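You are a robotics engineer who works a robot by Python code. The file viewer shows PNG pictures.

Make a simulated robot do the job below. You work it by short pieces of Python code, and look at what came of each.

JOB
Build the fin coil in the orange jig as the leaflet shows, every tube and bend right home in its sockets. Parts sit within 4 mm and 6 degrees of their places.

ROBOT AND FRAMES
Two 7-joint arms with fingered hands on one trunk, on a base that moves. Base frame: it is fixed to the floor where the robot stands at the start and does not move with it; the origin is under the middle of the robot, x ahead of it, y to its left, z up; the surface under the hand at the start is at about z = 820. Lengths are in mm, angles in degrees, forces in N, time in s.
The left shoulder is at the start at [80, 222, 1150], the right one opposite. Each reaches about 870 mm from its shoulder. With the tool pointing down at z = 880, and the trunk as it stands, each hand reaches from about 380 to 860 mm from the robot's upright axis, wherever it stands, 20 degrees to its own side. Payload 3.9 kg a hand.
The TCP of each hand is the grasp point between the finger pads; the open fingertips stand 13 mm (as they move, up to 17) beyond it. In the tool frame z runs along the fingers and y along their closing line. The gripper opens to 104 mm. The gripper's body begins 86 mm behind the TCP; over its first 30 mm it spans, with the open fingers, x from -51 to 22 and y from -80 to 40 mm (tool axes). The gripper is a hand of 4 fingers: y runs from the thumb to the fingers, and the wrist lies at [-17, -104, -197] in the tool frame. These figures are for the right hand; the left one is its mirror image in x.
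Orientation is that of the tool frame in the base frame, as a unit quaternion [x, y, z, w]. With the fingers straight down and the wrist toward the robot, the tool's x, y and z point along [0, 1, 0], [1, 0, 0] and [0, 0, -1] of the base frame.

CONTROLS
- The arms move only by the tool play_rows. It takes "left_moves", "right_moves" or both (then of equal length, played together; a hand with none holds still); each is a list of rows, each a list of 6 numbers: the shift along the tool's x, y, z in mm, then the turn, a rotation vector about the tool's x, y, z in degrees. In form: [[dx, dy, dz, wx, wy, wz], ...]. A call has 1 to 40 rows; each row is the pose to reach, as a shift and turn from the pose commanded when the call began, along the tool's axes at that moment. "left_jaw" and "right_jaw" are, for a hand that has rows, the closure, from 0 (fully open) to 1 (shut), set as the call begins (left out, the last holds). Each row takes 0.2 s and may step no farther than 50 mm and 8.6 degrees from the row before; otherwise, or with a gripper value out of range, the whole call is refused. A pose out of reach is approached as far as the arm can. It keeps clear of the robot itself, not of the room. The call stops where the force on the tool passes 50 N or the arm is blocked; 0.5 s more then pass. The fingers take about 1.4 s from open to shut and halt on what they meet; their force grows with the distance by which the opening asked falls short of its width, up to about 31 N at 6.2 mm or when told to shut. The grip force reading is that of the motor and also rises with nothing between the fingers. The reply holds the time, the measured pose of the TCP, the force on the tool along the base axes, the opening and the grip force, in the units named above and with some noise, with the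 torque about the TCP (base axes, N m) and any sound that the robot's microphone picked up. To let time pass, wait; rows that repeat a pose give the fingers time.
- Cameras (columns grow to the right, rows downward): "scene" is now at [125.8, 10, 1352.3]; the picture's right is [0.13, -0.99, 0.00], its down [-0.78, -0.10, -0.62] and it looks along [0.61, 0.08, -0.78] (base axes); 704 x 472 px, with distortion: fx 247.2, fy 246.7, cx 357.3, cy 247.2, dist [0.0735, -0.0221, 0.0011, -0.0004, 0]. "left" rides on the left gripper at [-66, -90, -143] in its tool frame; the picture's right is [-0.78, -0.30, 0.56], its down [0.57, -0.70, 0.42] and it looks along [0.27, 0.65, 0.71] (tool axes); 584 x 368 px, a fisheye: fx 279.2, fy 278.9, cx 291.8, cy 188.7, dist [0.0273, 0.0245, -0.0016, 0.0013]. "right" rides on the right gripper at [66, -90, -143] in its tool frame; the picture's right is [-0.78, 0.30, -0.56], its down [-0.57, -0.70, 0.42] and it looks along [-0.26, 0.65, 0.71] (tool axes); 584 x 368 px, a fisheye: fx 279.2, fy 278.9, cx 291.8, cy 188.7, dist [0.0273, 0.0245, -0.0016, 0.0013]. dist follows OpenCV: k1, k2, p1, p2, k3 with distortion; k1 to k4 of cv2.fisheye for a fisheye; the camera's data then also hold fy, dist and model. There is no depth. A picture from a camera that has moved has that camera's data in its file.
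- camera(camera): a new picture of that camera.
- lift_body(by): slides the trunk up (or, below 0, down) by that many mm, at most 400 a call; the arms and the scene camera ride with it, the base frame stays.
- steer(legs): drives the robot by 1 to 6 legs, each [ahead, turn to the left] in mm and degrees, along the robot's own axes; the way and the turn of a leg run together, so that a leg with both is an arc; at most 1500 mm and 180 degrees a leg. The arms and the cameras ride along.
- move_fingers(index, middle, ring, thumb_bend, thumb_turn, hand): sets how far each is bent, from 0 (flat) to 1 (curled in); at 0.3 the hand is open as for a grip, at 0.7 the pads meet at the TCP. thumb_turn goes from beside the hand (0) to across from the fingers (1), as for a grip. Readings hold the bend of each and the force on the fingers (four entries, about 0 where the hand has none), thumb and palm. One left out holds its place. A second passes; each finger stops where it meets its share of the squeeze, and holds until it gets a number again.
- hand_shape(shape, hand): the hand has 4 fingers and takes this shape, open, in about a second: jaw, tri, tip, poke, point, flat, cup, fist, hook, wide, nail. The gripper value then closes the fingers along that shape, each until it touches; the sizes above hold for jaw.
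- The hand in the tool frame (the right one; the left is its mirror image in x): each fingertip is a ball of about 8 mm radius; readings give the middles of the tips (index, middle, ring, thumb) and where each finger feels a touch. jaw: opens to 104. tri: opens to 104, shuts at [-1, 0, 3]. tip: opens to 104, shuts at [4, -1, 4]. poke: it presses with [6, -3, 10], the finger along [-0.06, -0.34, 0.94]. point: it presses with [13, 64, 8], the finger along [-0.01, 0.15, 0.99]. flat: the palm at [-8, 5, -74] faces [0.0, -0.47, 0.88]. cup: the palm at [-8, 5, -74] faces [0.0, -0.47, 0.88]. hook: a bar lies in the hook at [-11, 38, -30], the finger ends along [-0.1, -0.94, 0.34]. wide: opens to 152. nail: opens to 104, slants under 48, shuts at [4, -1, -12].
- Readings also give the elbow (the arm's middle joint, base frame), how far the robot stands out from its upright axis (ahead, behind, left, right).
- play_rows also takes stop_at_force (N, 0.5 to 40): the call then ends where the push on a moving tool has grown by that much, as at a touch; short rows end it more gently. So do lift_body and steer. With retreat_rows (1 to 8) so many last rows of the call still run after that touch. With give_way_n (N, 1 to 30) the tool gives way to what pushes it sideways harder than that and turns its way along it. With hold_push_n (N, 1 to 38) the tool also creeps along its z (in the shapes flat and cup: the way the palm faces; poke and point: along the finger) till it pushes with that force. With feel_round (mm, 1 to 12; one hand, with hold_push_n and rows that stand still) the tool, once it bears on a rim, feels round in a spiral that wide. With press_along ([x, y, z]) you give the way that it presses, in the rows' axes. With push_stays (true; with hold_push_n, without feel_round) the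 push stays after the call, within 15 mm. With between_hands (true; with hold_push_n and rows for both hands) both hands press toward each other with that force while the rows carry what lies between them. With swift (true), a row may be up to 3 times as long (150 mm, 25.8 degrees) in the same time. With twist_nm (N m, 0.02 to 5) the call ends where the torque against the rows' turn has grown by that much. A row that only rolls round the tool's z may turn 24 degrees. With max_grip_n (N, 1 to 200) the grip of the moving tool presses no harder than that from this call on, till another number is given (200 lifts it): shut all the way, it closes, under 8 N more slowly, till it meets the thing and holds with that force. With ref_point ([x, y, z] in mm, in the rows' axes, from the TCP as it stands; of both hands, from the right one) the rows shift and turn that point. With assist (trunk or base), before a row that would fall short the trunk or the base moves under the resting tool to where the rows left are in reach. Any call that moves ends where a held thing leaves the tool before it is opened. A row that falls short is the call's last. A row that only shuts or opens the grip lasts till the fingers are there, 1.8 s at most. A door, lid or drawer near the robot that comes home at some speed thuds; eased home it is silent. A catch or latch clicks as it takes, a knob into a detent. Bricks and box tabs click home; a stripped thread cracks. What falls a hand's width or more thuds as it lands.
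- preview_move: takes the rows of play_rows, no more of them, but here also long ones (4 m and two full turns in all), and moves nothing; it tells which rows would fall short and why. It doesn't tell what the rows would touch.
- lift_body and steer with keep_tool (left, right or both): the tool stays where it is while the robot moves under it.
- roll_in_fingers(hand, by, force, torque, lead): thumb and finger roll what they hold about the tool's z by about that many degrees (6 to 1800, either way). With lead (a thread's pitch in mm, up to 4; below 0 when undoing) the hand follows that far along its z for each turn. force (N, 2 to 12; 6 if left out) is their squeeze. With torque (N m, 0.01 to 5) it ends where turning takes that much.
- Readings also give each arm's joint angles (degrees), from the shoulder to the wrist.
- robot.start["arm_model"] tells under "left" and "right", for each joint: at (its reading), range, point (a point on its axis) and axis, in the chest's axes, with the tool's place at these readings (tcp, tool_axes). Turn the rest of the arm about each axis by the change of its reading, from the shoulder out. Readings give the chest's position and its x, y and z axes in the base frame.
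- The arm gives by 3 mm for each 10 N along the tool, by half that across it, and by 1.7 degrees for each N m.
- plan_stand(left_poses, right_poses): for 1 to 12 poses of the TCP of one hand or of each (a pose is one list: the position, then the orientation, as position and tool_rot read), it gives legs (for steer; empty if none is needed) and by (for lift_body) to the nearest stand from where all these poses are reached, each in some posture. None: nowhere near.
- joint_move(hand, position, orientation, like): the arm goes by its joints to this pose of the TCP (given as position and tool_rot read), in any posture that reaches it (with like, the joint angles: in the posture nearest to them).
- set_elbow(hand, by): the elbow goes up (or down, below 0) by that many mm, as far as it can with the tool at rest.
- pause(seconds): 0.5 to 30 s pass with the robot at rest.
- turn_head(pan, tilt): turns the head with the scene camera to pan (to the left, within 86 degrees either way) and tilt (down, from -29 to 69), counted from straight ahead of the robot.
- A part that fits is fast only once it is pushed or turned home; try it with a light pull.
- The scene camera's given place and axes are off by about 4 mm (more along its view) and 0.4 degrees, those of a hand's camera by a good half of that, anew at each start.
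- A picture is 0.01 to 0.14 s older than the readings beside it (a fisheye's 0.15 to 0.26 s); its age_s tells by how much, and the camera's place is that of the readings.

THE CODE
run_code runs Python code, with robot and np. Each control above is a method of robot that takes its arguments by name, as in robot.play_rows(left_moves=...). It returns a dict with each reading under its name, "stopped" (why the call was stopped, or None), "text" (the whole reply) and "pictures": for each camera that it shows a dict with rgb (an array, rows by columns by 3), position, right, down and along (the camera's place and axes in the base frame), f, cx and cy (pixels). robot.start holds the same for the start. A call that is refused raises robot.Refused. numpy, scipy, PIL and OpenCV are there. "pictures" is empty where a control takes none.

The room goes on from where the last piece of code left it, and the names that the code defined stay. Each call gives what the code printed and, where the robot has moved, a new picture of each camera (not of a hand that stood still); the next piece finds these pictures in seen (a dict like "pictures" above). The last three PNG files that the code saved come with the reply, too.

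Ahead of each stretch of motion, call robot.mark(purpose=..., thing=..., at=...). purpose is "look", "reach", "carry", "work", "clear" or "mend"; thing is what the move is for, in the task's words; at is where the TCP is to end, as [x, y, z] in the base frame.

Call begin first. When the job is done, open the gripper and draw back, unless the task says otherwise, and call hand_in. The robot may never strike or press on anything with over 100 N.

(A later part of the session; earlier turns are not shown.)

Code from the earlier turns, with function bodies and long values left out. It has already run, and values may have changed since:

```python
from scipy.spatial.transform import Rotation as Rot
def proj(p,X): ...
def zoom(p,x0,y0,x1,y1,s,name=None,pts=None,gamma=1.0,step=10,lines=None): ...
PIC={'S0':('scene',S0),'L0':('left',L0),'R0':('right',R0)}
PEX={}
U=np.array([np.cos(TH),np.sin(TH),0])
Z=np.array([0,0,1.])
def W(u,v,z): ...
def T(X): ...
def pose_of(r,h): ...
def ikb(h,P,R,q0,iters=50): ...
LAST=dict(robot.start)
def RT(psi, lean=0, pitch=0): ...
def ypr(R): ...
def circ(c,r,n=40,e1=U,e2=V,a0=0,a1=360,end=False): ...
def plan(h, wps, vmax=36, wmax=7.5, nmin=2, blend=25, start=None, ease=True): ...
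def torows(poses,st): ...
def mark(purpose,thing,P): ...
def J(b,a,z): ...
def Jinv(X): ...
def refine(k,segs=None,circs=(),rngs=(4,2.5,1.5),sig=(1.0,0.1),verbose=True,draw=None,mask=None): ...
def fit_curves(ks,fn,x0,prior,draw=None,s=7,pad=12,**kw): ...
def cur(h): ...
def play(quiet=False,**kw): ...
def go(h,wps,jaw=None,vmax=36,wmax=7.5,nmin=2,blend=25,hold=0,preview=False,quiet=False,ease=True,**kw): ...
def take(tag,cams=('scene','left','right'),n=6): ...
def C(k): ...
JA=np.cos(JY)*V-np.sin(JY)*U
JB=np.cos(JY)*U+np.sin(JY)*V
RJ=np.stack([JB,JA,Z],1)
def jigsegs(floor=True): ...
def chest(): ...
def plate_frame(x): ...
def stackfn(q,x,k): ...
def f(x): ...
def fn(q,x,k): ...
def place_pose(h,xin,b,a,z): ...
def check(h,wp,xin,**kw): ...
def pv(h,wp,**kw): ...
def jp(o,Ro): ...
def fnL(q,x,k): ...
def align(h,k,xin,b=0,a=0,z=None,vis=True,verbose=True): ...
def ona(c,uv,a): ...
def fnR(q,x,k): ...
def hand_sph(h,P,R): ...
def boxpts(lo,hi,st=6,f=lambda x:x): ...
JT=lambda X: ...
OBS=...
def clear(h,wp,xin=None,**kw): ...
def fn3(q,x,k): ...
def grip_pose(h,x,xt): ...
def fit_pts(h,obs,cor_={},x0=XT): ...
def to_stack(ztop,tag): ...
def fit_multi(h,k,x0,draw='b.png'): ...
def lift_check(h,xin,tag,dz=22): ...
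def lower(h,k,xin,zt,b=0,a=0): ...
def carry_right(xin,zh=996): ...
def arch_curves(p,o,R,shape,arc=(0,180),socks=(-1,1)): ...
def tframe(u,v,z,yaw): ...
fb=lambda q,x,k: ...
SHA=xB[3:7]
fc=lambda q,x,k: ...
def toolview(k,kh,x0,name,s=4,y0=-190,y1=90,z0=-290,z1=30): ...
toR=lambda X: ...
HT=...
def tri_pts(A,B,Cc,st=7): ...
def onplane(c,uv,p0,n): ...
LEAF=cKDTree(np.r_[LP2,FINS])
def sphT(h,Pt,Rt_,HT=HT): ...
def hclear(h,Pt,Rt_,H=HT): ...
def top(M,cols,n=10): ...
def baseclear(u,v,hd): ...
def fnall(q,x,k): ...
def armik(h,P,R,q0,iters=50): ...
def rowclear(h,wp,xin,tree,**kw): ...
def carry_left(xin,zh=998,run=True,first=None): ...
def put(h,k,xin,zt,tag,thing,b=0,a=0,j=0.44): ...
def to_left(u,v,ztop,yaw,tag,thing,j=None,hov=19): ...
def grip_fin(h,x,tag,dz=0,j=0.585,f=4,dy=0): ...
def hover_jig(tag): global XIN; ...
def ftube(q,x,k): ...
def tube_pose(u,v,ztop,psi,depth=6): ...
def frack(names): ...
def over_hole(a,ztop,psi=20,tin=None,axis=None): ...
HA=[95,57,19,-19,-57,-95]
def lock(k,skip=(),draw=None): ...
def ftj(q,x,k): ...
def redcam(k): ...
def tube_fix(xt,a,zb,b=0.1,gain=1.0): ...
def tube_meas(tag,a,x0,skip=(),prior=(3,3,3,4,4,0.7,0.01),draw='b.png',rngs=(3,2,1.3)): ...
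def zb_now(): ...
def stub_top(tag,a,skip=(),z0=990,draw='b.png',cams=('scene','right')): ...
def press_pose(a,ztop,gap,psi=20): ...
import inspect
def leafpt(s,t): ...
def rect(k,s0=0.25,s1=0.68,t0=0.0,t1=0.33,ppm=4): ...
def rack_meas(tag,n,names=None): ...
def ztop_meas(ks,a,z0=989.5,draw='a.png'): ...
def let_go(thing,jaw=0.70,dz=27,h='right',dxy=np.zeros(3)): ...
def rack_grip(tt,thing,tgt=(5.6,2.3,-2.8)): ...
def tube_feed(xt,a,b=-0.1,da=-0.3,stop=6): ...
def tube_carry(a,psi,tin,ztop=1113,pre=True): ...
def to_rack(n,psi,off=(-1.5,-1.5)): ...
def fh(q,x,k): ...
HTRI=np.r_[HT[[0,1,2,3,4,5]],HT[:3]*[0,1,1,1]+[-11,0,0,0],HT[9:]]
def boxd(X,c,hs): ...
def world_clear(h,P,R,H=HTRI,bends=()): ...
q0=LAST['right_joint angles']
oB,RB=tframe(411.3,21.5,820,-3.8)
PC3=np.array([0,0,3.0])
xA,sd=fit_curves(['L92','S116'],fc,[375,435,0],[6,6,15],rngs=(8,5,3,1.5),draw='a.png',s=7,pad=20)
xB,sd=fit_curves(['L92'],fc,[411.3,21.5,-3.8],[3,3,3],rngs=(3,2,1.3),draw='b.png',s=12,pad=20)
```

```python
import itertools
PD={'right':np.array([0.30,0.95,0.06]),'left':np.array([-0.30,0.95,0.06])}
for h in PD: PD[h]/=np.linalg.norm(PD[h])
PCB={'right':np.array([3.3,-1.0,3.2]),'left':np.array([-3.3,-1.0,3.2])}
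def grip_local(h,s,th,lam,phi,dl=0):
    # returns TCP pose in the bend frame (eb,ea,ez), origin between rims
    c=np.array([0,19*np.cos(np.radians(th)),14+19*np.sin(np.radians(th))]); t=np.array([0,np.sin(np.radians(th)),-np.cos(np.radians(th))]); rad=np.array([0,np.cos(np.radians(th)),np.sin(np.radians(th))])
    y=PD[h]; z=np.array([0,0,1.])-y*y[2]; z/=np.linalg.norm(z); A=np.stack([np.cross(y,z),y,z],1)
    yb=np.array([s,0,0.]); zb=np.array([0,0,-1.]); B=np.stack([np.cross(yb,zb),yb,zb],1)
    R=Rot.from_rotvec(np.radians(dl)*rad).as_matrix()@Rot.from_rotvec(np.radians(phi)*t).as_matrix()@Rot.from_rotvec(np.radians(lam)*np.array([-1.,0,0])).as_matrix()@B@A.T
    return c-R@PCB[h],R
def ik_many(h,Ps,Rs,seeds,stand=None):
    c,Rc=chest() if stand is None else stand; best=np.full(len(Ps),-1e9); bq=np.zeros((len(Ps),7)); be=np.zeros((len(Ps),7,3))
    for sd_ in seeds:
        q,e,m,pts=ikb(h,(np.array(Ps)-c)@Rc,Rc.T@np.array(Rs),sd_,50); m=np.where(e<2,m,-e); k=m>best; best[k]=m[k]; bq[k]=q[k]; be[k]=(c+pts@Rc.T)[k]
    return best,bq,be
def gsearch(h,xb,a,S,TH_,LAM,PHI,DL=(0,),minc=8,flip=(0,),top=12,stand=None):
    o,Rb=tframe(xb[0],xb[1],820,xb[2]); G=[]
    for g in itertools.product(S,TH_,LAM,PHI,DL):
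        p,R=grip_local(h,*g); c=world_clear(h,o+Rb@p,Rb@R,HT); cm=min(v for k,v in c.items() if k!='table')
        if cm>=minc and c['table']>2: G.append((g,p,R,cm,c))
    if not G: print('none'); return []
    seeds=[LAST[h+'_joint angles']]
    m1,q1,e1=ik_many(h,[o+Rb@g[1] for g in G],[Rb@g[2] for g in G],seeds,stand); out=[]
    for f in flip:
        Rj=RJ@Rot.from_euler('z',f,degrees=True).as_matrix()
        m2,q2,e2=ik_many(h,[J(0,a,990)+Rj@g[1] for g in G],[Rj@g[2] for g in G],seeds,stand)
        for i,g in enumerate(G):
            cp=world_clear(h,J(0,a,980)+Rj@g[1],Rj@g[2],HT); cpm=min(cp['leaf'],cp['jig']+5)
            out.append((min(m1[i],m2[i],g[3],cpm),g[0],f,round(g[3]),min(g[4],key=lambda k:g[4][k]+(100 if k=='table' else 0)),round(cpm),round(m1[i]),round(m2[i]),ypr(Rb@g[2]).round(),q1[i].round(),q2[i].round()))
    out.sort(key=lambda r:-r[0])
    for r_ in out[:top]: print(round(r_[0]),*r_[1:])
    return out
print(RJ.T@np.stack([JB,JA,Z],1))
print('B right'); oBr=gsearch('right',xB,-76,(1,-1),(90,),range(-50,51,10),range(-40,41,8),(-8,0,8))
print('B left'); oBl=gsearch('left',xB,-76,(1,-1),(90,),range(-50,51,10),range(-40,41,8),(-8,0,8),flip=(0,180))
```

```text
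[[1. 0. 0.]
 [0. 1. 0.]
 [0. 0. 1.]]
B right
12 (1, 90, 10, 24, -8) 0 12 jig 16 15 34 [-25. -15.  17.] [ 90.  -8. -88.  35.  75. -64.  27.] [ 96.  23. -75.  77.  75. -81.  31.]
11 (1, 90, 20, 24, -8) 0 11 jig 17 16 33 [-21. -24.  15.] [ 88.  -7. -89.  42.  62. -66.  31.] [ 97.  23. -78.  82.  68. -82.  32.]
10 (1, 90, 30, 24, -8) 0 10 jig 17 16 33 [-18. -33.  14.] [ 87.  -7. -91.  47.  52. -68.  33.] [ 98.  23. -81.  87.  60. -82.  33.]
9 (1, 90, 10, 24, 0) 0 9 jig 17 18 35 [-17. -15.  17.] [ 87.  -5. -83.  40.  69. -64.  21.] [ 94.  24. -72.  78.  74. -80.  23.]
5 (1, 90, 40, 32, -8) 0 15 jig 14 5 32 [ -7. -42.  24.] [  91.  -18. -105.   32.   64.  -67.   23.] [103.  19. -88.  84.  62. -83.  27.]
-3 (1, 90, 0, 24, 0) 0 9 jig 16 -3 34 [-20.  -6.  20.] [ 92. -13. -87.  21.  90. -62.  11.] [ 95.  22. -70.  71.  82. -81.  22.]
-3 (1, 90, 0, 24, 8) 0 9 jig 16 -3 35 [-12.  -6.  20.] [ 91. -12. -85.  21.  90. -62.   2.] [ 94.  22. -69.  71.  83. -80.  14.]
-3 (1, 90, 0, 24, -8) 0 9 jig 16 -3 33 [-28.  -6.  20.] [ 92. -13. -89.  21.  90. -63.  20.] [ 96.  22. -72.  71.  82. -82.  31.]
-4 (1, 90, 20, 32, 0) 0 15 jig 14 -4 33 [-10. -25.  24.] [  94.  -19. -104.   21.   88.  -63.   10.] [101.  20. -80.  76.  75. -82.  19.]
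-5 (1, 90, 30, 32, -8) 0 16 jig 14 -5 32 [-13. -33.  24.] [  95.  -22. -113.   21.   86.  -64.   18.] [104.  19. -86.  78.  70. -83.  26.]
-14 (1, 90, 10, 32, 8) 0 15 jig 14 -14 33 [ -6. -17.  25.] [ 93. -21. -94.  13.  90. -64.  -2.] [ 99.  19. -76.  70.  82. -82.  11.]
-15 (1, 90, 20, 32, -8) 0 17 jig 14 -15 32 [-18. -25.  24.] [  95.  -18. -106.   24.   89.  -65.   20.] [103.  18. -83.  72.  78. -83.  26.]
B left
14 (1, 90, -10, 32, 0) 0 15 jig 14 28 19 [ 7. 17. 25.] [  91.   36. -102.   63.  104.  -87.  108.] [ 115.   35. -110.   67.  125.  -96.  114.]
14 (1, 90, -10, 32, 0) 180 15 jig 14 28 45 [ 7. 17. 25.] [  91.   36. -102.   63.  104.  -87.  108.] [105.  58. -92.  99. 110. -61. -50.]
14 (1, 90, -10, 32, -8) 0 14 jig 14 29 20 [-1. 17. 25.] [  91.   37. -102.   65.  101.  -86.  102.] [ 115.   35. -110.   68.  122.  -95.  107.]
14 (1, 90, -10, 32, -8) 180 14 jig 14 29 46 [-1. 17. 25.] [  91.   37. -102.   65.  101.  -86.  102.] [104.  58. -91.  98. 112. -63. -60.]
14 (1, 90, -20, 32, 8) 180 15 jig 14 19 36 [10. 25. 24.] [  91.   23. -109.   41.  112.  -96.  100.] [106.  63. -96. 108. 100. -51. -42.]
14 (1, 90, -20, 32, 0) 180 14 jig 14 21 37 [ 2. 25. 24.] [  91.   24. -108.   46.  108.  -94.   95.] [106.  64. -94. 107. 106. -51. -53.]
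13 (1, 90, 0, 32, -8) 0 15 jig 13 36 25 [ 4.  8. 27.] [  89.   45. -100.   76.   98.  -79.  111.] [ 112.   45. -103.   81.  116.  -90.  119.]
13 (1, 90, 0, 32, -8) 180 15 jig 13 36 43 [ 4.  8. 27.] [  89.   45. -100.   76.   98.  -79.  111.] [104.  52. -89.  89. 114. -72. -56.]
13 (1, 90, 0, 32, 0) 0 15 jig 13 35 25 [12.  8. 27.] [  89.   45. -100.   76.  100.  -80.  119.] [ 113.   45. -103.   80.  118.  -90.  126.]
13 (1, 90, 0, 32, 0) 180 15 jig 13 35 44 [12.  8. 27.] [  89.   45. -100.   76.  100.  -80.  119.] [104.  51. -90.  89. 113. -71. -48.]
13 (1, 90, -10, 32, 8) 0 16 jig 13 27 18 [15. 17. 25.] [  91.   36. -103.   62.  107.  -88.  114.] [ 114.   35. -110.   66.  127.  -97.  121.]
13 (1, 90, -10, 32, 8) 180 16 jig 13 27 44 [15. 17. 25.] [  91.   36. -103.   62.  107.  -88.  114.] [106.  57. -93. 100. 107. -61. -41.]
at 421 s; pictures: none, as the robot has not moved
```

```python
print('A right'); oAr=gsearch('right',xA,0,(1,),(90,),range(-30,31,10),range(-16,41,8),(-8,0,8),minc=0,top=8)
print('A left'); oAl=gsearch('left',xA,0,(1,-1),(90,),range(-30,31,10),range(-40,41,8),(-8,0,8),minc=0,flip=(0,180),top=6)
xC=np.array([829.5,201.5,9.6])
print('C left'); oCl=gsearch('left',xC,76,(1,-1),(90,75,60,45,30),range(-60,61,10),range(-48,49,8),(-10,0,10),minc=6,flip=(0,180),top=24)
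```

```text
A right
12 (1, 90, -30, 32, -8) 0 12 rack 12 17 29 [-49.  15.  38.] [ 85.  -6. -83.  87.  78. -68.  97.] [ 96.  20. -70.  63. 106. -86.  42.]
12 (1, 90, -20, 32, -8) 0 12 rack 13 13 30 [-43.   8.  33.] [ 98. -10. -87.  82.  87. -67.  93.] [100.  19. -74.  66. 103. -85.  40.]
11 (1, 90, -20, 32, 0) 0 11 rack 13 12 29 [-35.   8.  33.] [100. -11. -87.  80.  91. -65.  84.] [101.  17. -75.  63. 105. -86.  31.]
11 (1, 90, -30, 24, -8) 0 11 rack 15 19 33 [-47.  19.  30.] [ 77.  -4. -82.  94.  62. -69. 101.] [ 88.  25. -63.  75.  97. -82.  45.]
10 (1, 90, -20, 24, -8) 0 10 rack 16 16 33 [-42.  11.  26.] [ 90.  -7. -86.  91.  70. -69. 100.] [ 92.  25. -67.  78.  93. -82.  44.]
10 (1, 90, -10, 24, -8) 0 10 rack 16 11 33 [-37.   3.  23.] [104. -12. -90.  86.  80. -67.  98.] [ 95.  24. -71.  81.  89. -82.  44.]
10 (1, 90, -20, 32, 8) 0 11 rack 13 10 28 [-27.   8.  33.] [101. -13. -88.  77.  94. -64.  74.] [102.  15. -75.  59. 107. -87.  21.]
10 (1, 90, -30, 24, 0) 0 10 rack 16 19 32 [-39.  19.  30.] [ 79.  -4. -82.  92.  68. -66.  91.] [ 91.  22. -64.  70. 101. -83.  35.]
A left
11 (-1, 90, 20, 32, -8) 0 11 rack 11 13 26 [-172.    6.  -40.] [ -26.   70.   11.  106.  144. -102. -108.] [ 39.  45.  -9.  88. 127. -89. -67.]
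11 (-1, 90, 20, 32, -8) 180 11 rack 11 13 12 [-172.    6.  -40.] [ -26.   70.   11.  106.  144. -102. -108.] [ 135.   11. -134.   97.  111. -103.  149.]
11 (-1, 90, 10, 32, -8) 0 11 rack 11 13 20 [-177.   -2.  -37.] [ -20.   76.    3.  106.  144. -102. -104.] [ 47.  46. -18.  80. 130. -95. -64.]
11 (-1, 90, 10, 32, -8) 180 11 rack 11 13 14 [-177.   -2.  -37.] [ -20.   76.    3.  106.  144. -102. -104.] [ 137.   16. -132.  107.  105.  -97.  158.]
11 (-1, 90, 30, 32, -8) 0 11 rack 11 12 32 [-166.   13.  -44.] [ -31.   63.   17.  106.  145. -103. -113.] [ 31.  44.  -4.  95. 125. -83. -71.]
10 (-1, 90, 0, 32, -8) 0 10 rack 12 13 15 [178. -10. -34.] [  -9.   83.  -10.  106.  145. -102. -100.] [  57.   47.  -29.   70.  136. -100.  -63.]
C left
11 (-1, 75, 30, -40, 0) 180 16 wall 11 37 12 [-164.   37.   32.] [  55.   66.  -54.   39.  114.  -56. -133.] [ 122.   49. -120.   90.  138. -103.  110.]
10 (-1, 75, 30, -40, -10) 180 16 wall 10 24 13 [-176.   37.   35.] [  54.   59.  -35.   28.  100.  -66. -148.] [ 123.   47. -120.   90.  136. -102.  101.]
10 (-1, 75, 20, -40, -10) 180 14 leaf 10 19 17 [-169.   29.   34.] [  61.   55.  -41.   21.   94.  -67. -139.] [ 121.   56. -114.   97.  132.  -98.  111.]
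10 (-1, 90, 40, -40, 10) 180 15 wall 11 30 10 [-172.   41.   35.] [  49.   64.  -39.   39.  108.  -58. -142.] [ 123.   44. -123.   87.  140. -105.  102.]
10 (-1, 45, 20, -40, 0) 180 17 leaf 10 31 13 [-135.   31.   18.] [  59.   64.  -60.   33.  116.  -55. -109.] [ 122.   50. -118.   91.  140. -102.  137.]
9 (-1, 60, 30, -40, -10) 180 17 wall 9 39 9 [-165.   40.   32.] [  48.   70.  -49.   47.  115.  -51. -133.] [ 121.   44. -122.   84.  141. -106.  107.]
9 (-1, 60, 30, -40, 10) 180 13 leaf 11 44 9 [-140.   37.   20.] [  53.   71.  -59.   46.  118.  -47. -111.] [ 122.   47. -121.   87.  143. -106.  129.]
9 (-1, 60, 30, -40, 0) 180 16 leaf 10 45 9 [-152.   39.   26.] [  51.   71.  -55.   47.  117.  -49. -122.] [ 121.   46. -122.   85.  142. -106.  118.]
9 (-1, 45, 30, -32, -10) 180 17 wall 11 22 9 [-153.   40.   19.] [  54.   59.  -32.   24.  106.  -65. -137.] [ 123.   40. -125.   84.  141. -106.  115.]
8 (-1, 90, 40, -48, 0) 180 16 wall 8 20 11 [171.  39.  45.] [  43.   62.  -25.   42.   96.  -62. -152.] [ 121.   45. -122.   86.  138. -104.   89.]
8 (-1, 45, 20, -40, -10) 180 8 leaf 8 43 12 [-146.   35.   25.] [  57.   70.  -64.   45.  117.  -48. -113.] [ 120.   50. -118.   89.  140. -103.  126.]
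8 (-1, 90, 30, -40, 10) 180 8 leaf 11 32 14 [-165.   33.   33.] [  59.   63.  -60.   34.  113.  -58. -132.] [ 121.   54. -117.   95.  136. -101.  112.]
8 (-1, 60, 20, -40, 10) 180 8 leaf 11 22 15 [-135.   28.   21.] [  63.   58.  -59.   24.  109.  -59. -109.] [ 122.   55. -116.   96.  138. -100.  139.]
8 (-1, 90, 30, -48, -10) 180 16 wall 8 15 15 [170.  32.  43.] [  55.   57.  -31.   27.   92.  -69. -157.] [ 121.   51. -117.   93.  132. -100.   91.]
8 (-1, 30, 20, -48, 10) 180 24 wall 8 19 13 [-111.   25.    6.] [ 59.  57. -42.  21. 103. -58. -94.] [ 126.   45. -124.   89.  147. -102.  156.]
8 (-1, 90, 10, -48, -10) 180 9 leaf 8 19 22 [-175.   19.   42.] [  65.   52.  -57.   21.   92.  -66. -135.] [ 114.   68. -104.  105.  127.  -93.  108.]
8 (-1, 75, 40, -40, 0) 180 16 wall 11 28 8 [-172.   44.   33.] [  43.   64.  -29.   41.  107.  -59. -144.] [ 123.   39. -126.   82.  142. -107.   99.]
8 (-1, 60, 50, -32, 10) 0 17 wall 14 30 8 [-146.   53.   11.] [  37.   61.  -12.   38.  110.  -60. -142.] [  2. 131.  -8. 136. -69.   1. 115.]
7 (-1, 45, 30, -40, 10) 180 21 wall 11 40 7 [-128.   36.   10.] [  50.   69.  -50.   42.  118.  -49. -107.] [ 122.   42. -123.   84.  146. -108.  137.]
7 (-1, 75, 40, -48, -10) 180 17 wall 8 21 7 [171.  43.  48.] [  35.   63.  -18.   50.   96.  -58. -151.] [ 121.   39. -126.   79.  142. -108.   86.]
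7 (-1, 30, 20, -40, -10) 180 20 leaf 7 41 10 [-133.   34.   16.] [  53.   69.  -58.   43.  117.  -49. -107.] [ 121.   46. -120.   86.  143. -105.  135.]
7 (-1, 60, 50, -40, -10) 0 17 wall 10 12 7 [177.  55.  40.] [  34.   54.    6.   41.   90.  -67. -160.] [  3. 126.  -7. 137. -73.   7.  95.]
7 (-1, 45, 30, -40, 0) 180 20 wall 10 46 7 [-139.   40.   17.] [  48.   71.  -51.   48.  118.  -46. -114.] [ 121.   42. -124.   82.  145. -108.  126.]
7 (-1, 75, 40, -32, 10) 180 16 wall 14 21 7 [-154.   44.   19.] [  53.   58.  -26.   23.  104.  -65. -141.] [ 124.   37. -128.   83.  143. -108.  111.]
at 421 s; pictures: none, as the robot has not moved
```

```python
oBr=gsearch('right',xB,-76,(1,),(90,),range(8,31,4),range(22,33,2),(-8,-4,0),top=12)
def path_clear(h,wp,H=HT,start=None,**kw):
    poses,st=plan(h,wp,start=start,**kw); out=[]
    for P,R in poses:
        c=world_clear(h,P,R,H); out.append('%d:%s'%(T(P)[2],','.join('%s%d'%(k[0],v) for k,v in c.items() if v<45)))
    print(out); return poses,st
def grip_pose(h,xb,g):
    o,Rb=tframe(xb[0],xb[1],820,xb[2]); p,R=grip_local(h,*g); return o+Rb@p,Rb@R
gB=(1,90,20,26,-5)
Pg,Rg=grip_pose('right',xB,gB); print(T(Pg),ypr(Rg))
P0,R0=cur('right'); st=(P0+32*Z,R0)
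wp=[(W(420,12,1012),Rg),(Pg+75*Z+10*U,Rg),(Pg+32*Z+4*U,Rg),(Pg,Rg)]
path_clear('right',wp,start=st,blend=18,vmax=25)
for P in (Pg,Pg+32*Z,Pg+100*Z): q,e,m,pts=armik('right',P,Rg,LAST['right_joint angles']); print(q.round(),round(e,1),round(m),pts.round()[[0,3,5]])
```

```text
14 (1, 90, 28, 26, -8) 0 14 jig 16 14 33 [-17. -31.  17.] [ 90.  -9. -94.  42.  60. -67.  31.] [ 99.  22. -82.  84.  64. -82.  31.]
13 (1, 90, 24, 26, -8) 0 14 jig 16 13 33 [-19. -28.  17.] [ 90. -10. -94.  39.  65. -66.  30.] [ 99.  22. -80.  82.  67. -82.  31.]
13 (1, 90, 16, 26, -4) 0 13 jig 16 14 34 [-18. -21.  18.] [ 90.  -9. -90.  37.  71. -64.  24.] [ 97.  23. -77.  79.  72. -81.  27.]
13 (1, 90, 20, 26, -4) 0 13 jig 16 15 34 [-16. -24.  18.] [ 89.  -8. -90.  41.  65. -65.  26.] [ 97.  23. -78.  81.  69. -81.  27.]
13 (1, 90, 24, 28, -4) 0 14 jig 15 13 33 [-14. -28.  19.] [ 91. -10. -94.  38.  67. -65.  24.] [ 99.  22. -80.  81.  68. -82.  26.]
13 (1, 90, 12, 26, 0) 0 13 jig 16 15 34 [-15. -17.  19.] [ 90.  -8. -88.  35.  75. -63.  19.] [ 96.  23. -74.  77.  75. -81.  23.]
13 (1, 90, 20, 26, -8) 0 14 jig 16 13 33 [-20. -24.  18.] [ 91. -10. -94.  36.  71. -65.  28.] [ 99.  22. -79.  80.  70. -82.  31.]
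12 (1, 90, 16, 28, 0) 0 13 jig 15 12 34 [-13. -21.  20.] [ 92. -11. -93.  33.  76. -63.  17.] [ 98.  22. -77.  78.  74. -81.  22.]
12 (1, 90, 12, 26, -4) 0 14 jig 16 12 34 [-19. -17.  19.] [ 92. -11. -92.  31.  79. -63.  21.] [ 97.  22. -76.  76.  75. -81.  26.]
12 (1, 90, 16, 24, -8) 0 12 jig 17 16 34 [-23. -20.  16.] [ 89.  -7. -88.  40.  67. -66.  30.] [ 97.  23. -77.  80.  71. -81.  32.]
12 (1, 90, 12, 24, -8) 0 12 jig 16 15 34 [-24. -17.  17.] [ 90.  -8. -88.  37.  72. -65.  28.] [ 97.  23. -75.  78.  74. -81.  32.]
12 (1, 90, 16, 26, 0) 0 12 jig 16 17 34 [-14. -21.  18.] [ 88.  -6. -87.  41.  67. -64.  21.] [ 96.  23. -75.  80.  71. -81.  23.]
[412.89  20.65 856.86] [-17.34 -24.18  17.63]
['1019:j19', '1017:j18', '1016:j19', '1015:j25', '1013:j32', '1012:j36', '1000:j32', '977:j24', '953:j22', '930:j22', '906:j19,l43', '882:j16,l34,t42', '865:j14,l27,t25', '856:j13,l24,t16']
[ 90.  -8. -91.  40.  66. -65.  26.] 0.0 15 [[-141.  373. 1151.]
 [  57.  173. 1124.]
 [ 397.  104. 1063.]]
[ 91.  -5. -86.  44.  64. -69.  26.] 0.0 18 [[-141.  373. 1151.]
 [  52.  163. 1136.]
 [ 397.  104. 1095.]]
[ 96.  -2. -81.  48.  66. -75.  24.] 0.0 21 [[-141.  373. 1151.]
 [  48.  154. 1168.]
 [ 397.  104. 1163.]]
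at 421 s; pictures: none, as the robot has not moved
```

```python
gB=(1,90,17,26,-4); Pg,Rg=grip_pose('right',xB,gB)
r=let_go('sixth tube',jaw=0.72,dz=30); print(r['stopped'],T(pose_of(r,'right')[0]),r['right_width'])
wp=[(W(424,14,1012),Rg),(Pg+80*Z+11*U,Rg),(Pg+32*Z+4*U,Rg)]
poses,st=path_clear('right',wp,blend=18,vmax=26)
pv=robot.preview_move(right_moves=torows(plan('right',wp+[(Pg,Rg)],blend=18,vmax=26)[0],st)); print(pv['text'])
if r['stopped'] is None and 'every row' in pv['text']:
    mark('reach','first top bend',Pg); r=go('right',wp,blend=18,vmax=26,hold=2)
    take(117,('scene','right'))
    xb,sd=fit_curves(['R117'],fc,xB,[3,3,4],rngs=(4,2.5,1.3),draw='a.png',s=9,pad=25); print(xb.round(1),sd.round(2))
```

```text
None [ 332.41  -11.01 1016.8 ] 30.3
['1016:j17', '1015:j17', '1015:j19', '1014:j28', '1013:j33', '1009:j38', '992:j31', '966:j26', '941:j23', '916:j21', '897:j18,l40', '888:j17,l36']
every row is in reach
right fingertips at the last pose, as now bent (base frame): [[422.0, -97.0, 843.0], [416.0, -91.0, 902.0], [407.0, -103.0, 917.0], [385.0, -77.0, 860.0]]
t 426.4 stopped None
right T [417.3  21.2 886.9] ypr [-17.2 -21.4  18.1] F(T) [ 0.2  0.5 -0.8] M [-0.01  0.01  0.02] w 30.3 grip 0.0 tip
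   tips [[8.8, 20.9, 3.6], [-10.7, -4.2, -46.7], [-29.7, -7.2, -54.4], [0.9, -22.9, 2.5]] ff [0.1, 0.0, 0.1, 0.0, 0.0, 0.0] bend [0.59, 0.93, 0.95, 0.58, 1.0]
   q [96.2, -6.3, -94.4, 40.6, 78.3, -64.6, 24.8] elbow [  61.  171. 1154.]
    ['left_mean force: [-0.43, 0.33, -0.31]', 'right_mean force: [0.1, -0.04, -0.47]', "right joints allow a turn about the tool's z of: [10.0, -10.0]"]
[413.4  22.2  -3.1] [0.15 0.34 0.54]
at 426 s; pictures: scene, right, a.png
```

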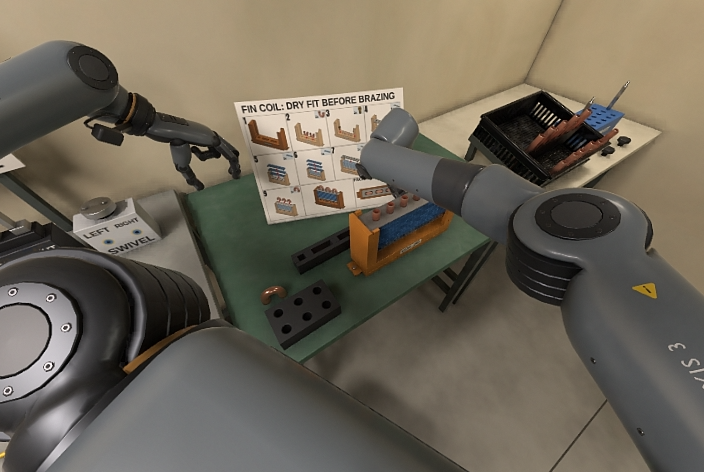

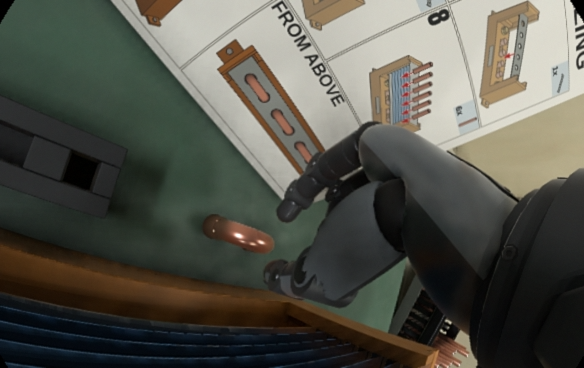

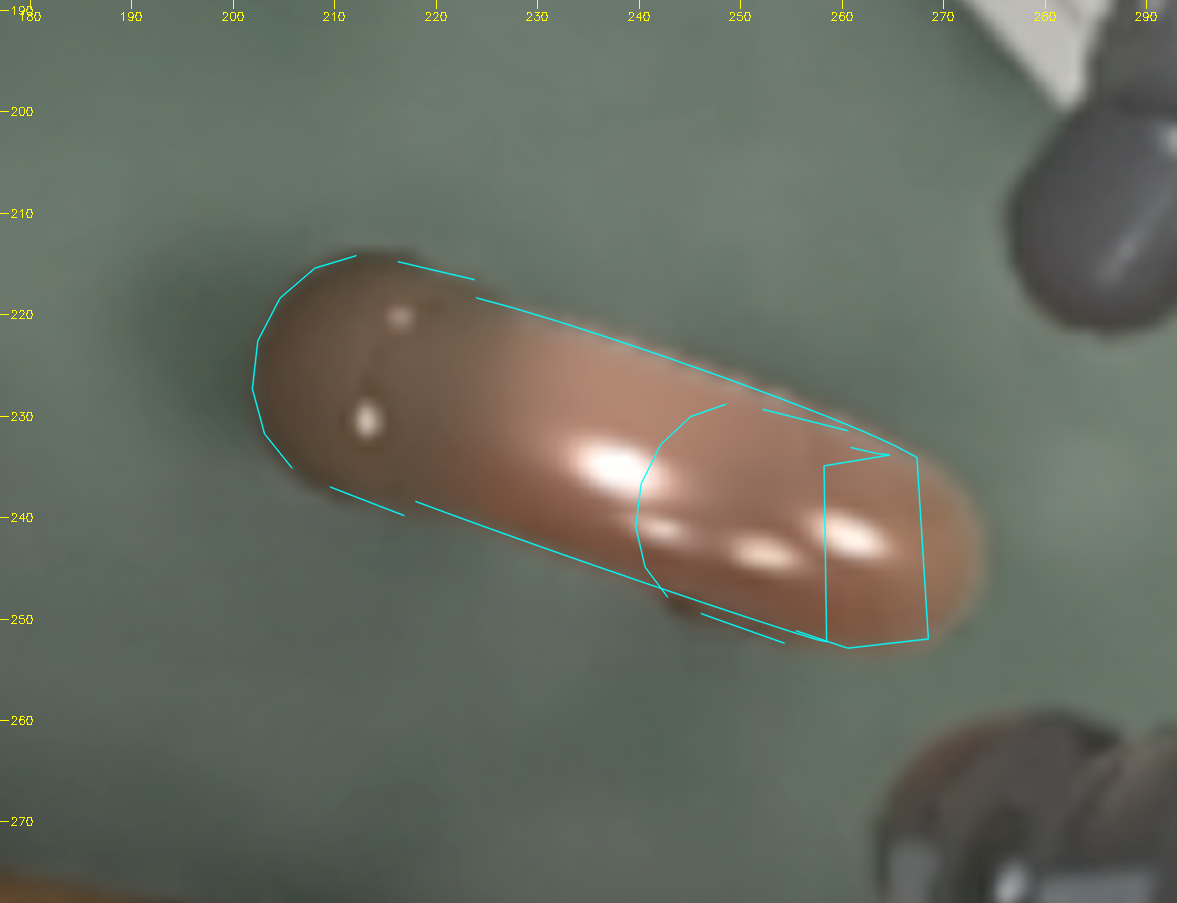

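```python
PCV={'right':np.array([2.4,2.0,3.2])}
def bend_target(k,xb,h='right',th=90):
    Pk,Rk=PIC[k][1]['tcp']; o,Rb=tframe(xb[0],xb[1],820,xb[2]); c=o+Rb@np.array([0,19*np.cos(np.radians(th)),14+19*np.sin(np.radians(th))])
    tt=(c-Pk)@Rk; P0,R0=cur(h); print('arch point in tool',tt.round(1)); return P0+R0@(tt-PCV[h]),R0
Pg2,Rg2=bend_target('R117',xb); print(T(Pg2).round(1),T(Pg).round(1),world_clear('right',Pg2,Rg2,HT))
mark('reach','first top bend',Pg2)
r=go('right',[(Pg2+12*Z+1.5*U,Rg2),(Pg2,Rg2)],vmax=7,blend=3,stop_at_force=4,hold=1)
take(118,('right',)); xb2,sd=fit_curves(['R118'],fc,xb,[3,3,2],rngs=(4,2.5,1.3),draw='a.png',s=8,pad=35); print(xb2.round(1),sd.round(2)); _=bend_target('R118',xb2)
```

```text
arch point in tool [12.4  5.7 31.5]
[411.7  21.4 858.3] [412.9  20.5 856.8] {'jig': np.float64(12.151529584074915), 'leaf': np.float64(26.515280645646335), 'table': np.float64(18.413521681230463), 'wall': np.float64(386.48427308686826), 'rack': np.float64(84.8455514963217), 'box': np.float64(488.0583999391463)}
t 428.4 stopped None
right T [412.6  22.3 858. ] ypr [-17.3 -21.4  18.1] F(T) [-0.1 -0.1  0.4] M [0.01 0.   0.02] w 30.3 grip 0.1 tip
   tips [[8.8, 20.9, 3.6], [-10.7, -4.2, -46.7], [-29.7, -7.2, -54.4], [0.9, -22.9, 2.5]] ff [0.0, 0.0, 0.0, 0.1, 0.0, 0.0] bend [0.59, 0.93, 0.95, 0.58, 1.0]
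   q [93.2, -6.8, -95.9, 40.9, 76.1, -62.6, 26.4] elbow [  57.  167. 1137.]
    ["right joints allow a turn about the tool's z of: [20.0, -10.0]"]
[412.8  21.9  -2.7] [0.12 0.28 0.41]
arch point in tool [2.4 1.6 4.4]
at 428 s; pictures: scene, right, a.png
```

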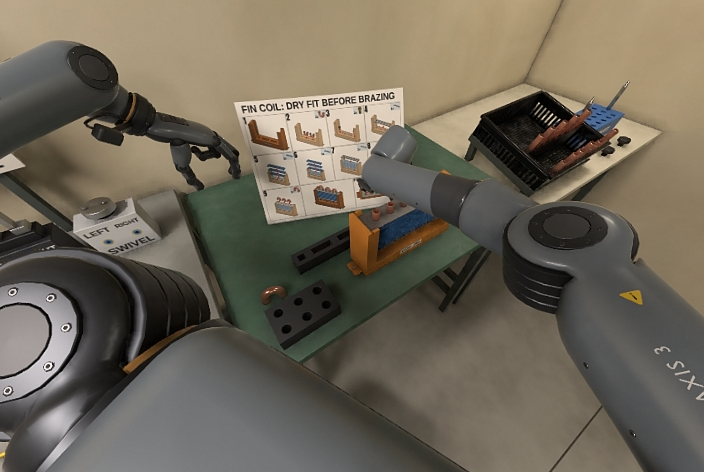

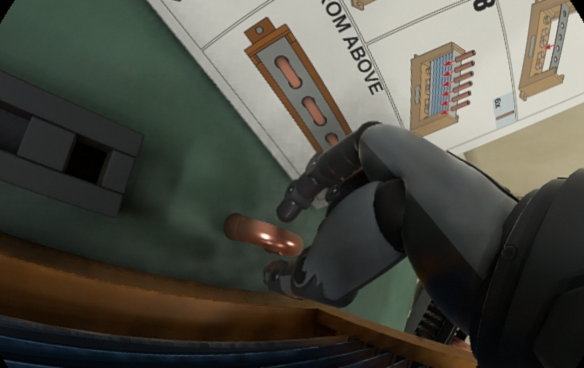

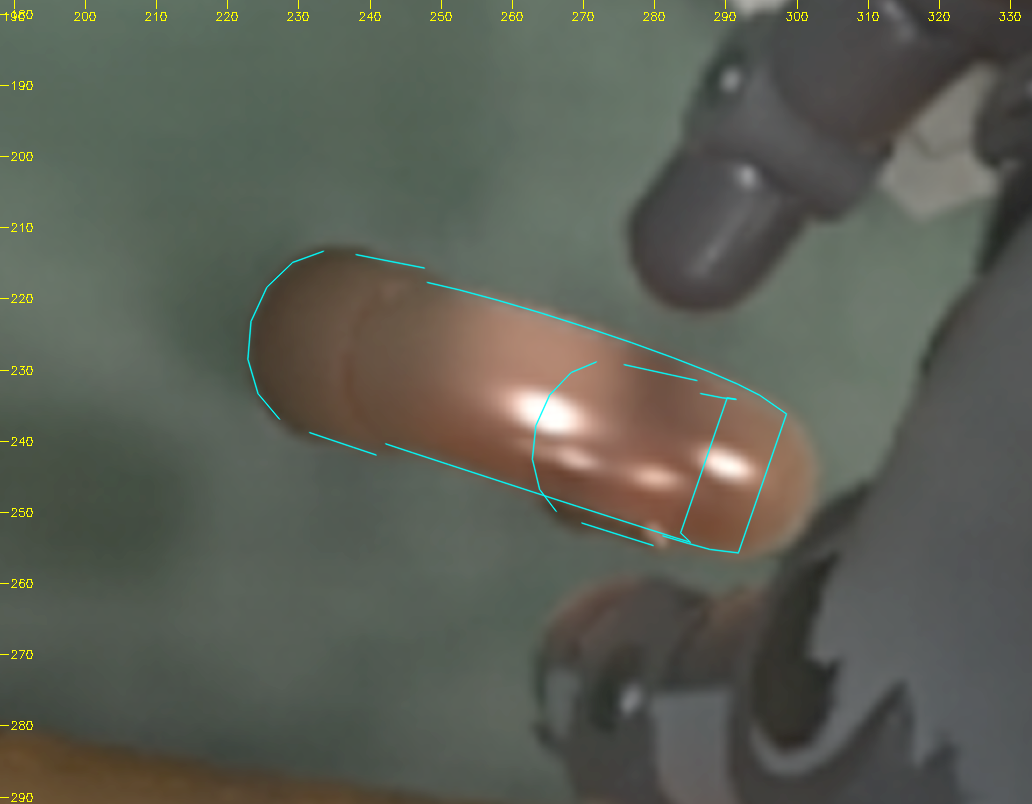

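```python
r=play(right_moves=[[0,-0.2,1.3,0,0,0]]*4,right_jaw=1.0,max_grip_n=13)
take(119,('right',)); zoom(PIC['R119'][1],205,185,335,295,8,'a.png',gamma=0.7)
```

```text
t 429.7 stopped None
right T [411.9  21.6 856.3] ypr [-17.2 -21.5  18.2] F(T) [-0.2  1.  -0.1] M [ 0.02 -0.01 -0.02] w 14.9 grip 13.1 tip
   tips [[8.0, 10.1, 2.5], [-10.4, -4.6, -48.0], [-29.7, -7.0, -56.2], [-1.4, -15.4, 1.3]] ff [9.6, 0.0, 0.0, 0.0, 9.3, 0.1] bend [0.69, 0.95, 0.96, 0.64, 1.0]
   q [93.0, -6.5, -96.0, 41.3, 75.9, -62.5, 26.6] elbow [  58.  169. 1139.]
    ['left_mean force: [0.32, 0.2, 0.2]', 'right_mean force: [0.09, -0.02, 0.12]', 'right_touch: [[6.5, 5.3, 1.9], -, -, [2.5, -10.1, 3.1]]', "right joints allow a turn about the tool's z of: [20.0, -10.0]"]
at 430 s; pictures: scene, right, a.png
```

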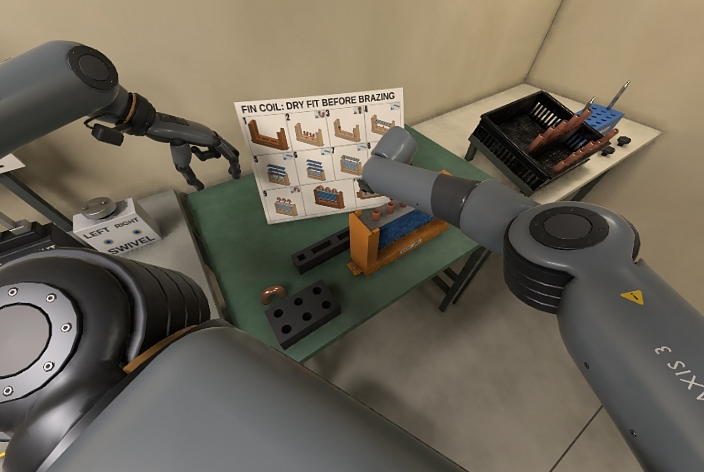

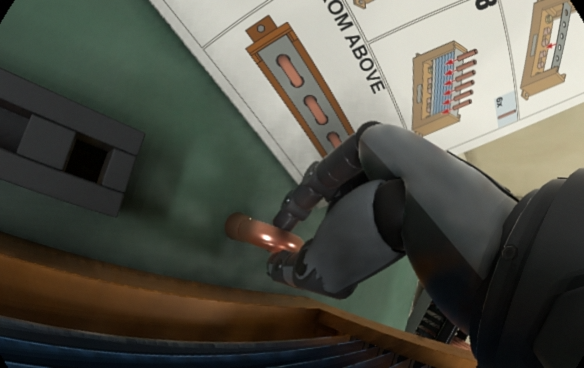

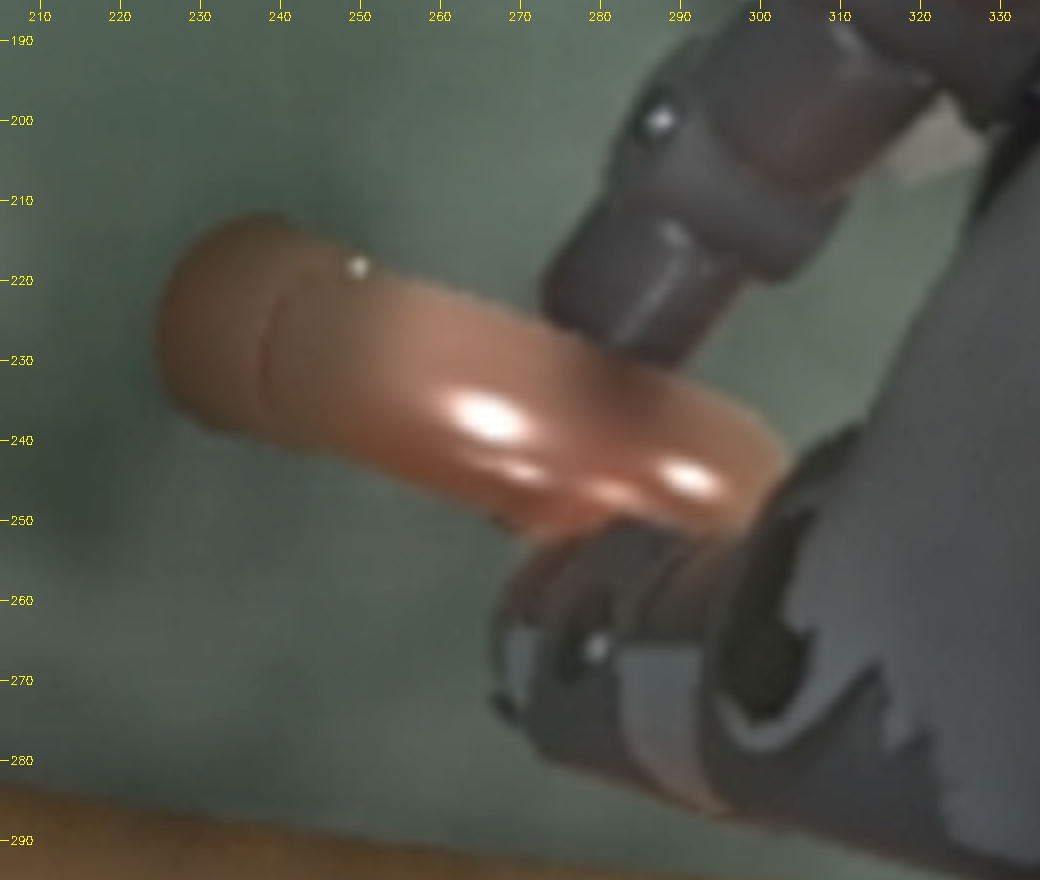

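```python
def arch2(q,o,R,arc=(0,180),socks=(-1,1),occl=None):
    cs=arch_curves(q,o,R,SHA,arc,socks); return cs
f6=lambda q,x,k:arch_curves(q,*plate_frame(x),SHA,(0,100),(1,))
x6,sd=fit_curves(['R119'],f6,[*xb2[:2],820,xb2[2],0,0],[1,1,0.3,2,2,1],rngs=(2.5,1.3),draw='a.png',s=8,pad=30); print(x6.round(1),sd.round(2))
Pk,Rk=PIC['R119'][1]['tcp']; o,Rb=plate_frame(x6); INH=((o-Pk)@Rk,Rk.T@Rb); print(INH[0].round(1))
def bend_pose(inh,b,a,z,Rj=None):
    Rj=RJ if Rj is None else Rj; R=Rj@inh[1].T; return J(b,a,z)-R@inh[0],R
Ph,Rh=bend_pose(INH,0,-76,1001); P0,R0=cur('right'); print(T(Ph),ypr(Rh))
Pt=P0+12*U; Pt[2]=Ph[2]+12
wp=[(P0+30*Z+4*U,R0),(P0+90*Z+11*U,R0),(Pt,R0),(Ph+14*Z+10*U,Rh),(Ph+5*Z,Rh),(Ph,Rh)]
poses,st=path_clear('right',wp,blend=16,vmax=28)
print([tuple(int(v) for v in Jinv(p+R@INH[0])) for p,R in poses])
print(robot.preview_move(right_moves=torows(poses,st))['text'])
```

```text
[412.4  22.  820.   -3.1  -1.4   0. ] [0.51 0.42 0.29 0.95 0.85 0.97]
[13.9 10.8 32.1]
[ 334.19    9.61 1037.66] [-13.77 -21.84  19.58]
['870:j13,l31,t30', '897:j17,l41', '925:j20', '952:j22', '980:j26', '1007:j40', '1035:', '1049:', '1050:', '1051:', '1045:j37', '1037:j28']
[(80, -63, 833), (83, -63, 861), (86, -63, 888), (89, -63, 916), (89, -63, 943), (89, -63, 971), (89, -63, 998), (76, -65, 1013), (49, -69, 1014), (21, -74, 1014), (4, -75, 1008), (0, -76, 1001)]
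right hand would fall short: row 7 (row 7: the arm would meet the robot's body; short by 9.0 mm and 0.0 degrees; another posture of the arm reaches the last pose; with assist the robot looks for a place from which the rows are in reach)
right fingertips at the last pose, as now bent (base frame): [[334.0, -80.0, 1029.0], [338.0, -80.0, 1086.0], [331.0, -93.0, 1101.0], [310.0, -72.0, 1042.0]]
at 430 s; pictures: scene, a.png
```

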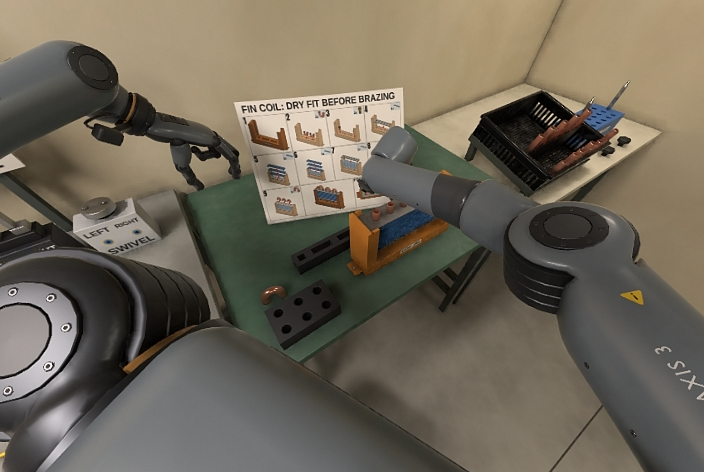

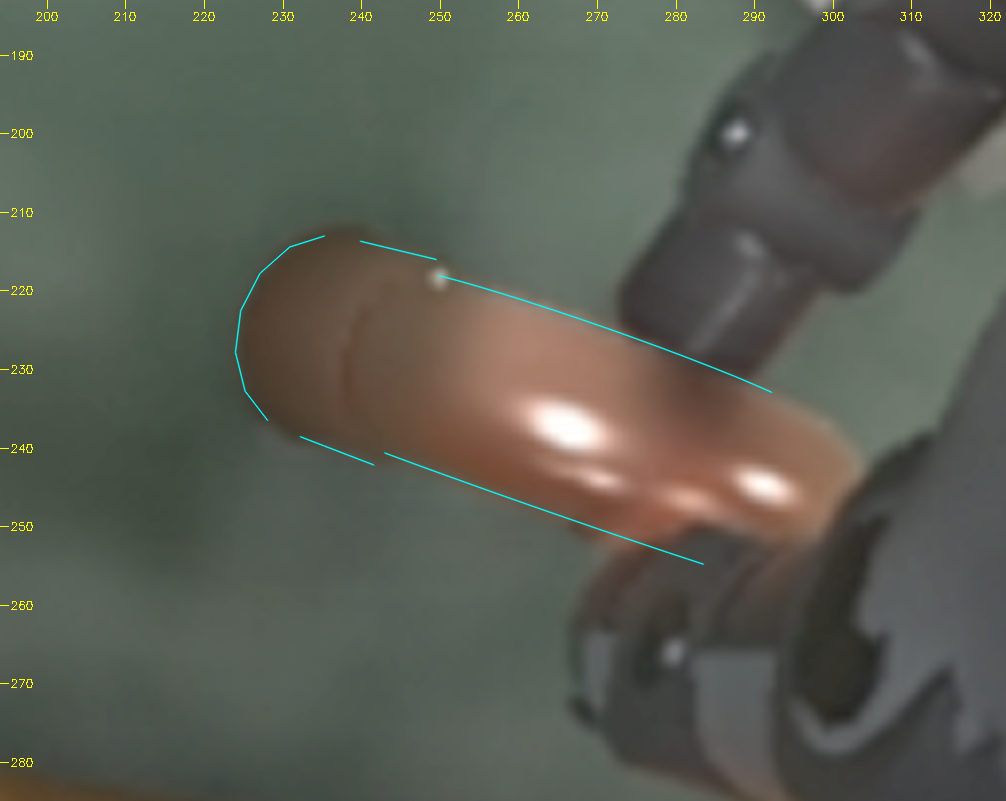

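```python
for du,dp in ((2,0),(-6,0),(0,-6),(-6,-6)):
    Pt=P0+du*U; Pt[2]=Ph[2]+8; Rt_=R0@Rot.from_euler('x',dp,degrees=True).as_matrix()
    wp=[(P0+30*Z+4*U,R0),(P0+90*Z+8*U,R0),(Pt,Rt_),(Ph+13*Z+10*U,Rh),(Ph+5*Z,Rh),(Ph,Rh)]
    poses,st=path_clear('right',wp,blend=20,vmax=28)
    print([tuple(int(v) for v in Jinv(p+R@INH[0])) for p,R in poses][4:])
    tx=robot.preview_move(right_moves=torows(poses,st))['text']; print(du,dp,tx.split('\n')[0])
    if 'every row' in tx: break
```

```text
['869:j13,l31,t29', '895:j16,l41', '922:j18', '948:j19', '974:j20', '1000:j30', '1026:', '1043:', '1048:', '1048:', '1044:j36', '1037:j28']
[(84, -63, 937), (82, -63, 963), (81, -63, 989), (70, -65, 1007), (47, -69, 1011), (21, -73, 1012), (3, -75, 1008), (0, -76, 1001)]
2 0 every row is in reach
at 430 s; pictures: scene
```

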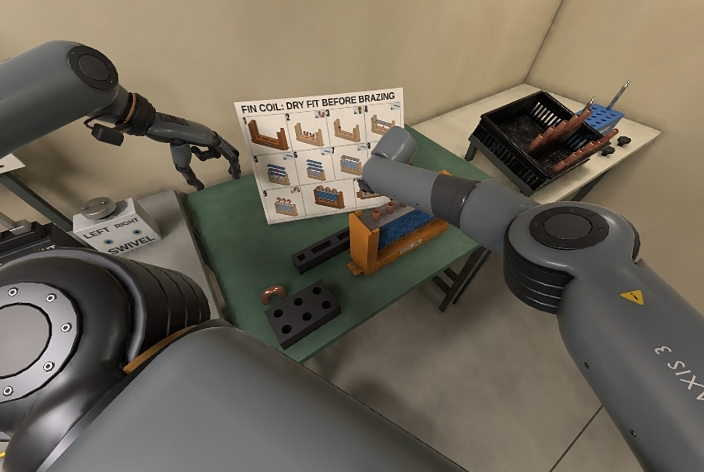

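```python
mark('carry','first top bend',Ph-21*Z)
r=go('right',wp,blend=20,vmax=28,hold=2)
take(120,('scene','right'),n=10)
def tubecircs(skip=()): return [(J(0.0,a-0.1,990),7.92) for a in HA if a not in skip]
for k in ('R120','S120'): PEX.pop(k,None); refine(k,segs=jigsegs(False))
fj=lambda q,x,k:arch_curves(q,*jframe(x),SHA,(0,100) if k[0]=='R' else (0,180),(1,) if k[0]=='R' else (-1,1))
def jframe(x): return J(*x[:3]),RJ@Rot.from_euler('ZYX',x[3:6],degrees=True).as_matrix()
x0=np.array([0,-76,1001,0,0,0.])
for k,nm,w in (('R120','a.png',(170,170,330,300,8)),('S120','b.png',(410,150,475,210,18))):
    zoom(PIC[k][1],*w,nm,gamma=0.75,lines=[proj(C(k),c) for c in fj(C(k),x0,k)]+[proj(C(k),circ(c,r_,30)) for c,r_ in tubecircs()])
```

```text
t 432.6 stopped None
right T [ 333.7    9.3 1037.3] ypr [-14.3 -21.6  19.4] F(T) [ 0.2 -0.  -1.1] M [-0.01 -0.    0.04] w 12.8 grip 12.7 tip
   tips [[8.2, 10.8, 4.6], [-10.9, -2.8, -56.8], [-30.2, -5.1, -65.5], [0.1, -15.4, 3.2]] ff [11.3, 0.1, 0.0, 0.0, 10.9, 0.0] bend [0.69, 1.0, 1.0, 0.64, 1.0]
   q [106.4, 23.6, -86.3, 78.7, 82.3, -76.3, 28.2] elbow [ -34.   91. 1256.]
    ['left_mean force: [0.11, 0.24, 0.4]', 'right_mean force: [0.28, 0.23, -0.65]', 'right_touch: [[6.7, 5.5, 3.0], -, -, [3.3, -9.4, 4.9]]', "right joints allow a turn about the tool's z of: [80.0, -50.0]"]
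R120 ex [-0.99 -0.21 -1.29  0.06 -0.05 -0.08] inl 41 / 53 med 0.24
S120 ex [ 0.04  0.8  -0.19 -0.07  0.02  0.02] inl 33 / 47 med 0.21
at 433 s; pictures: scene, right, a.png, b.png
```

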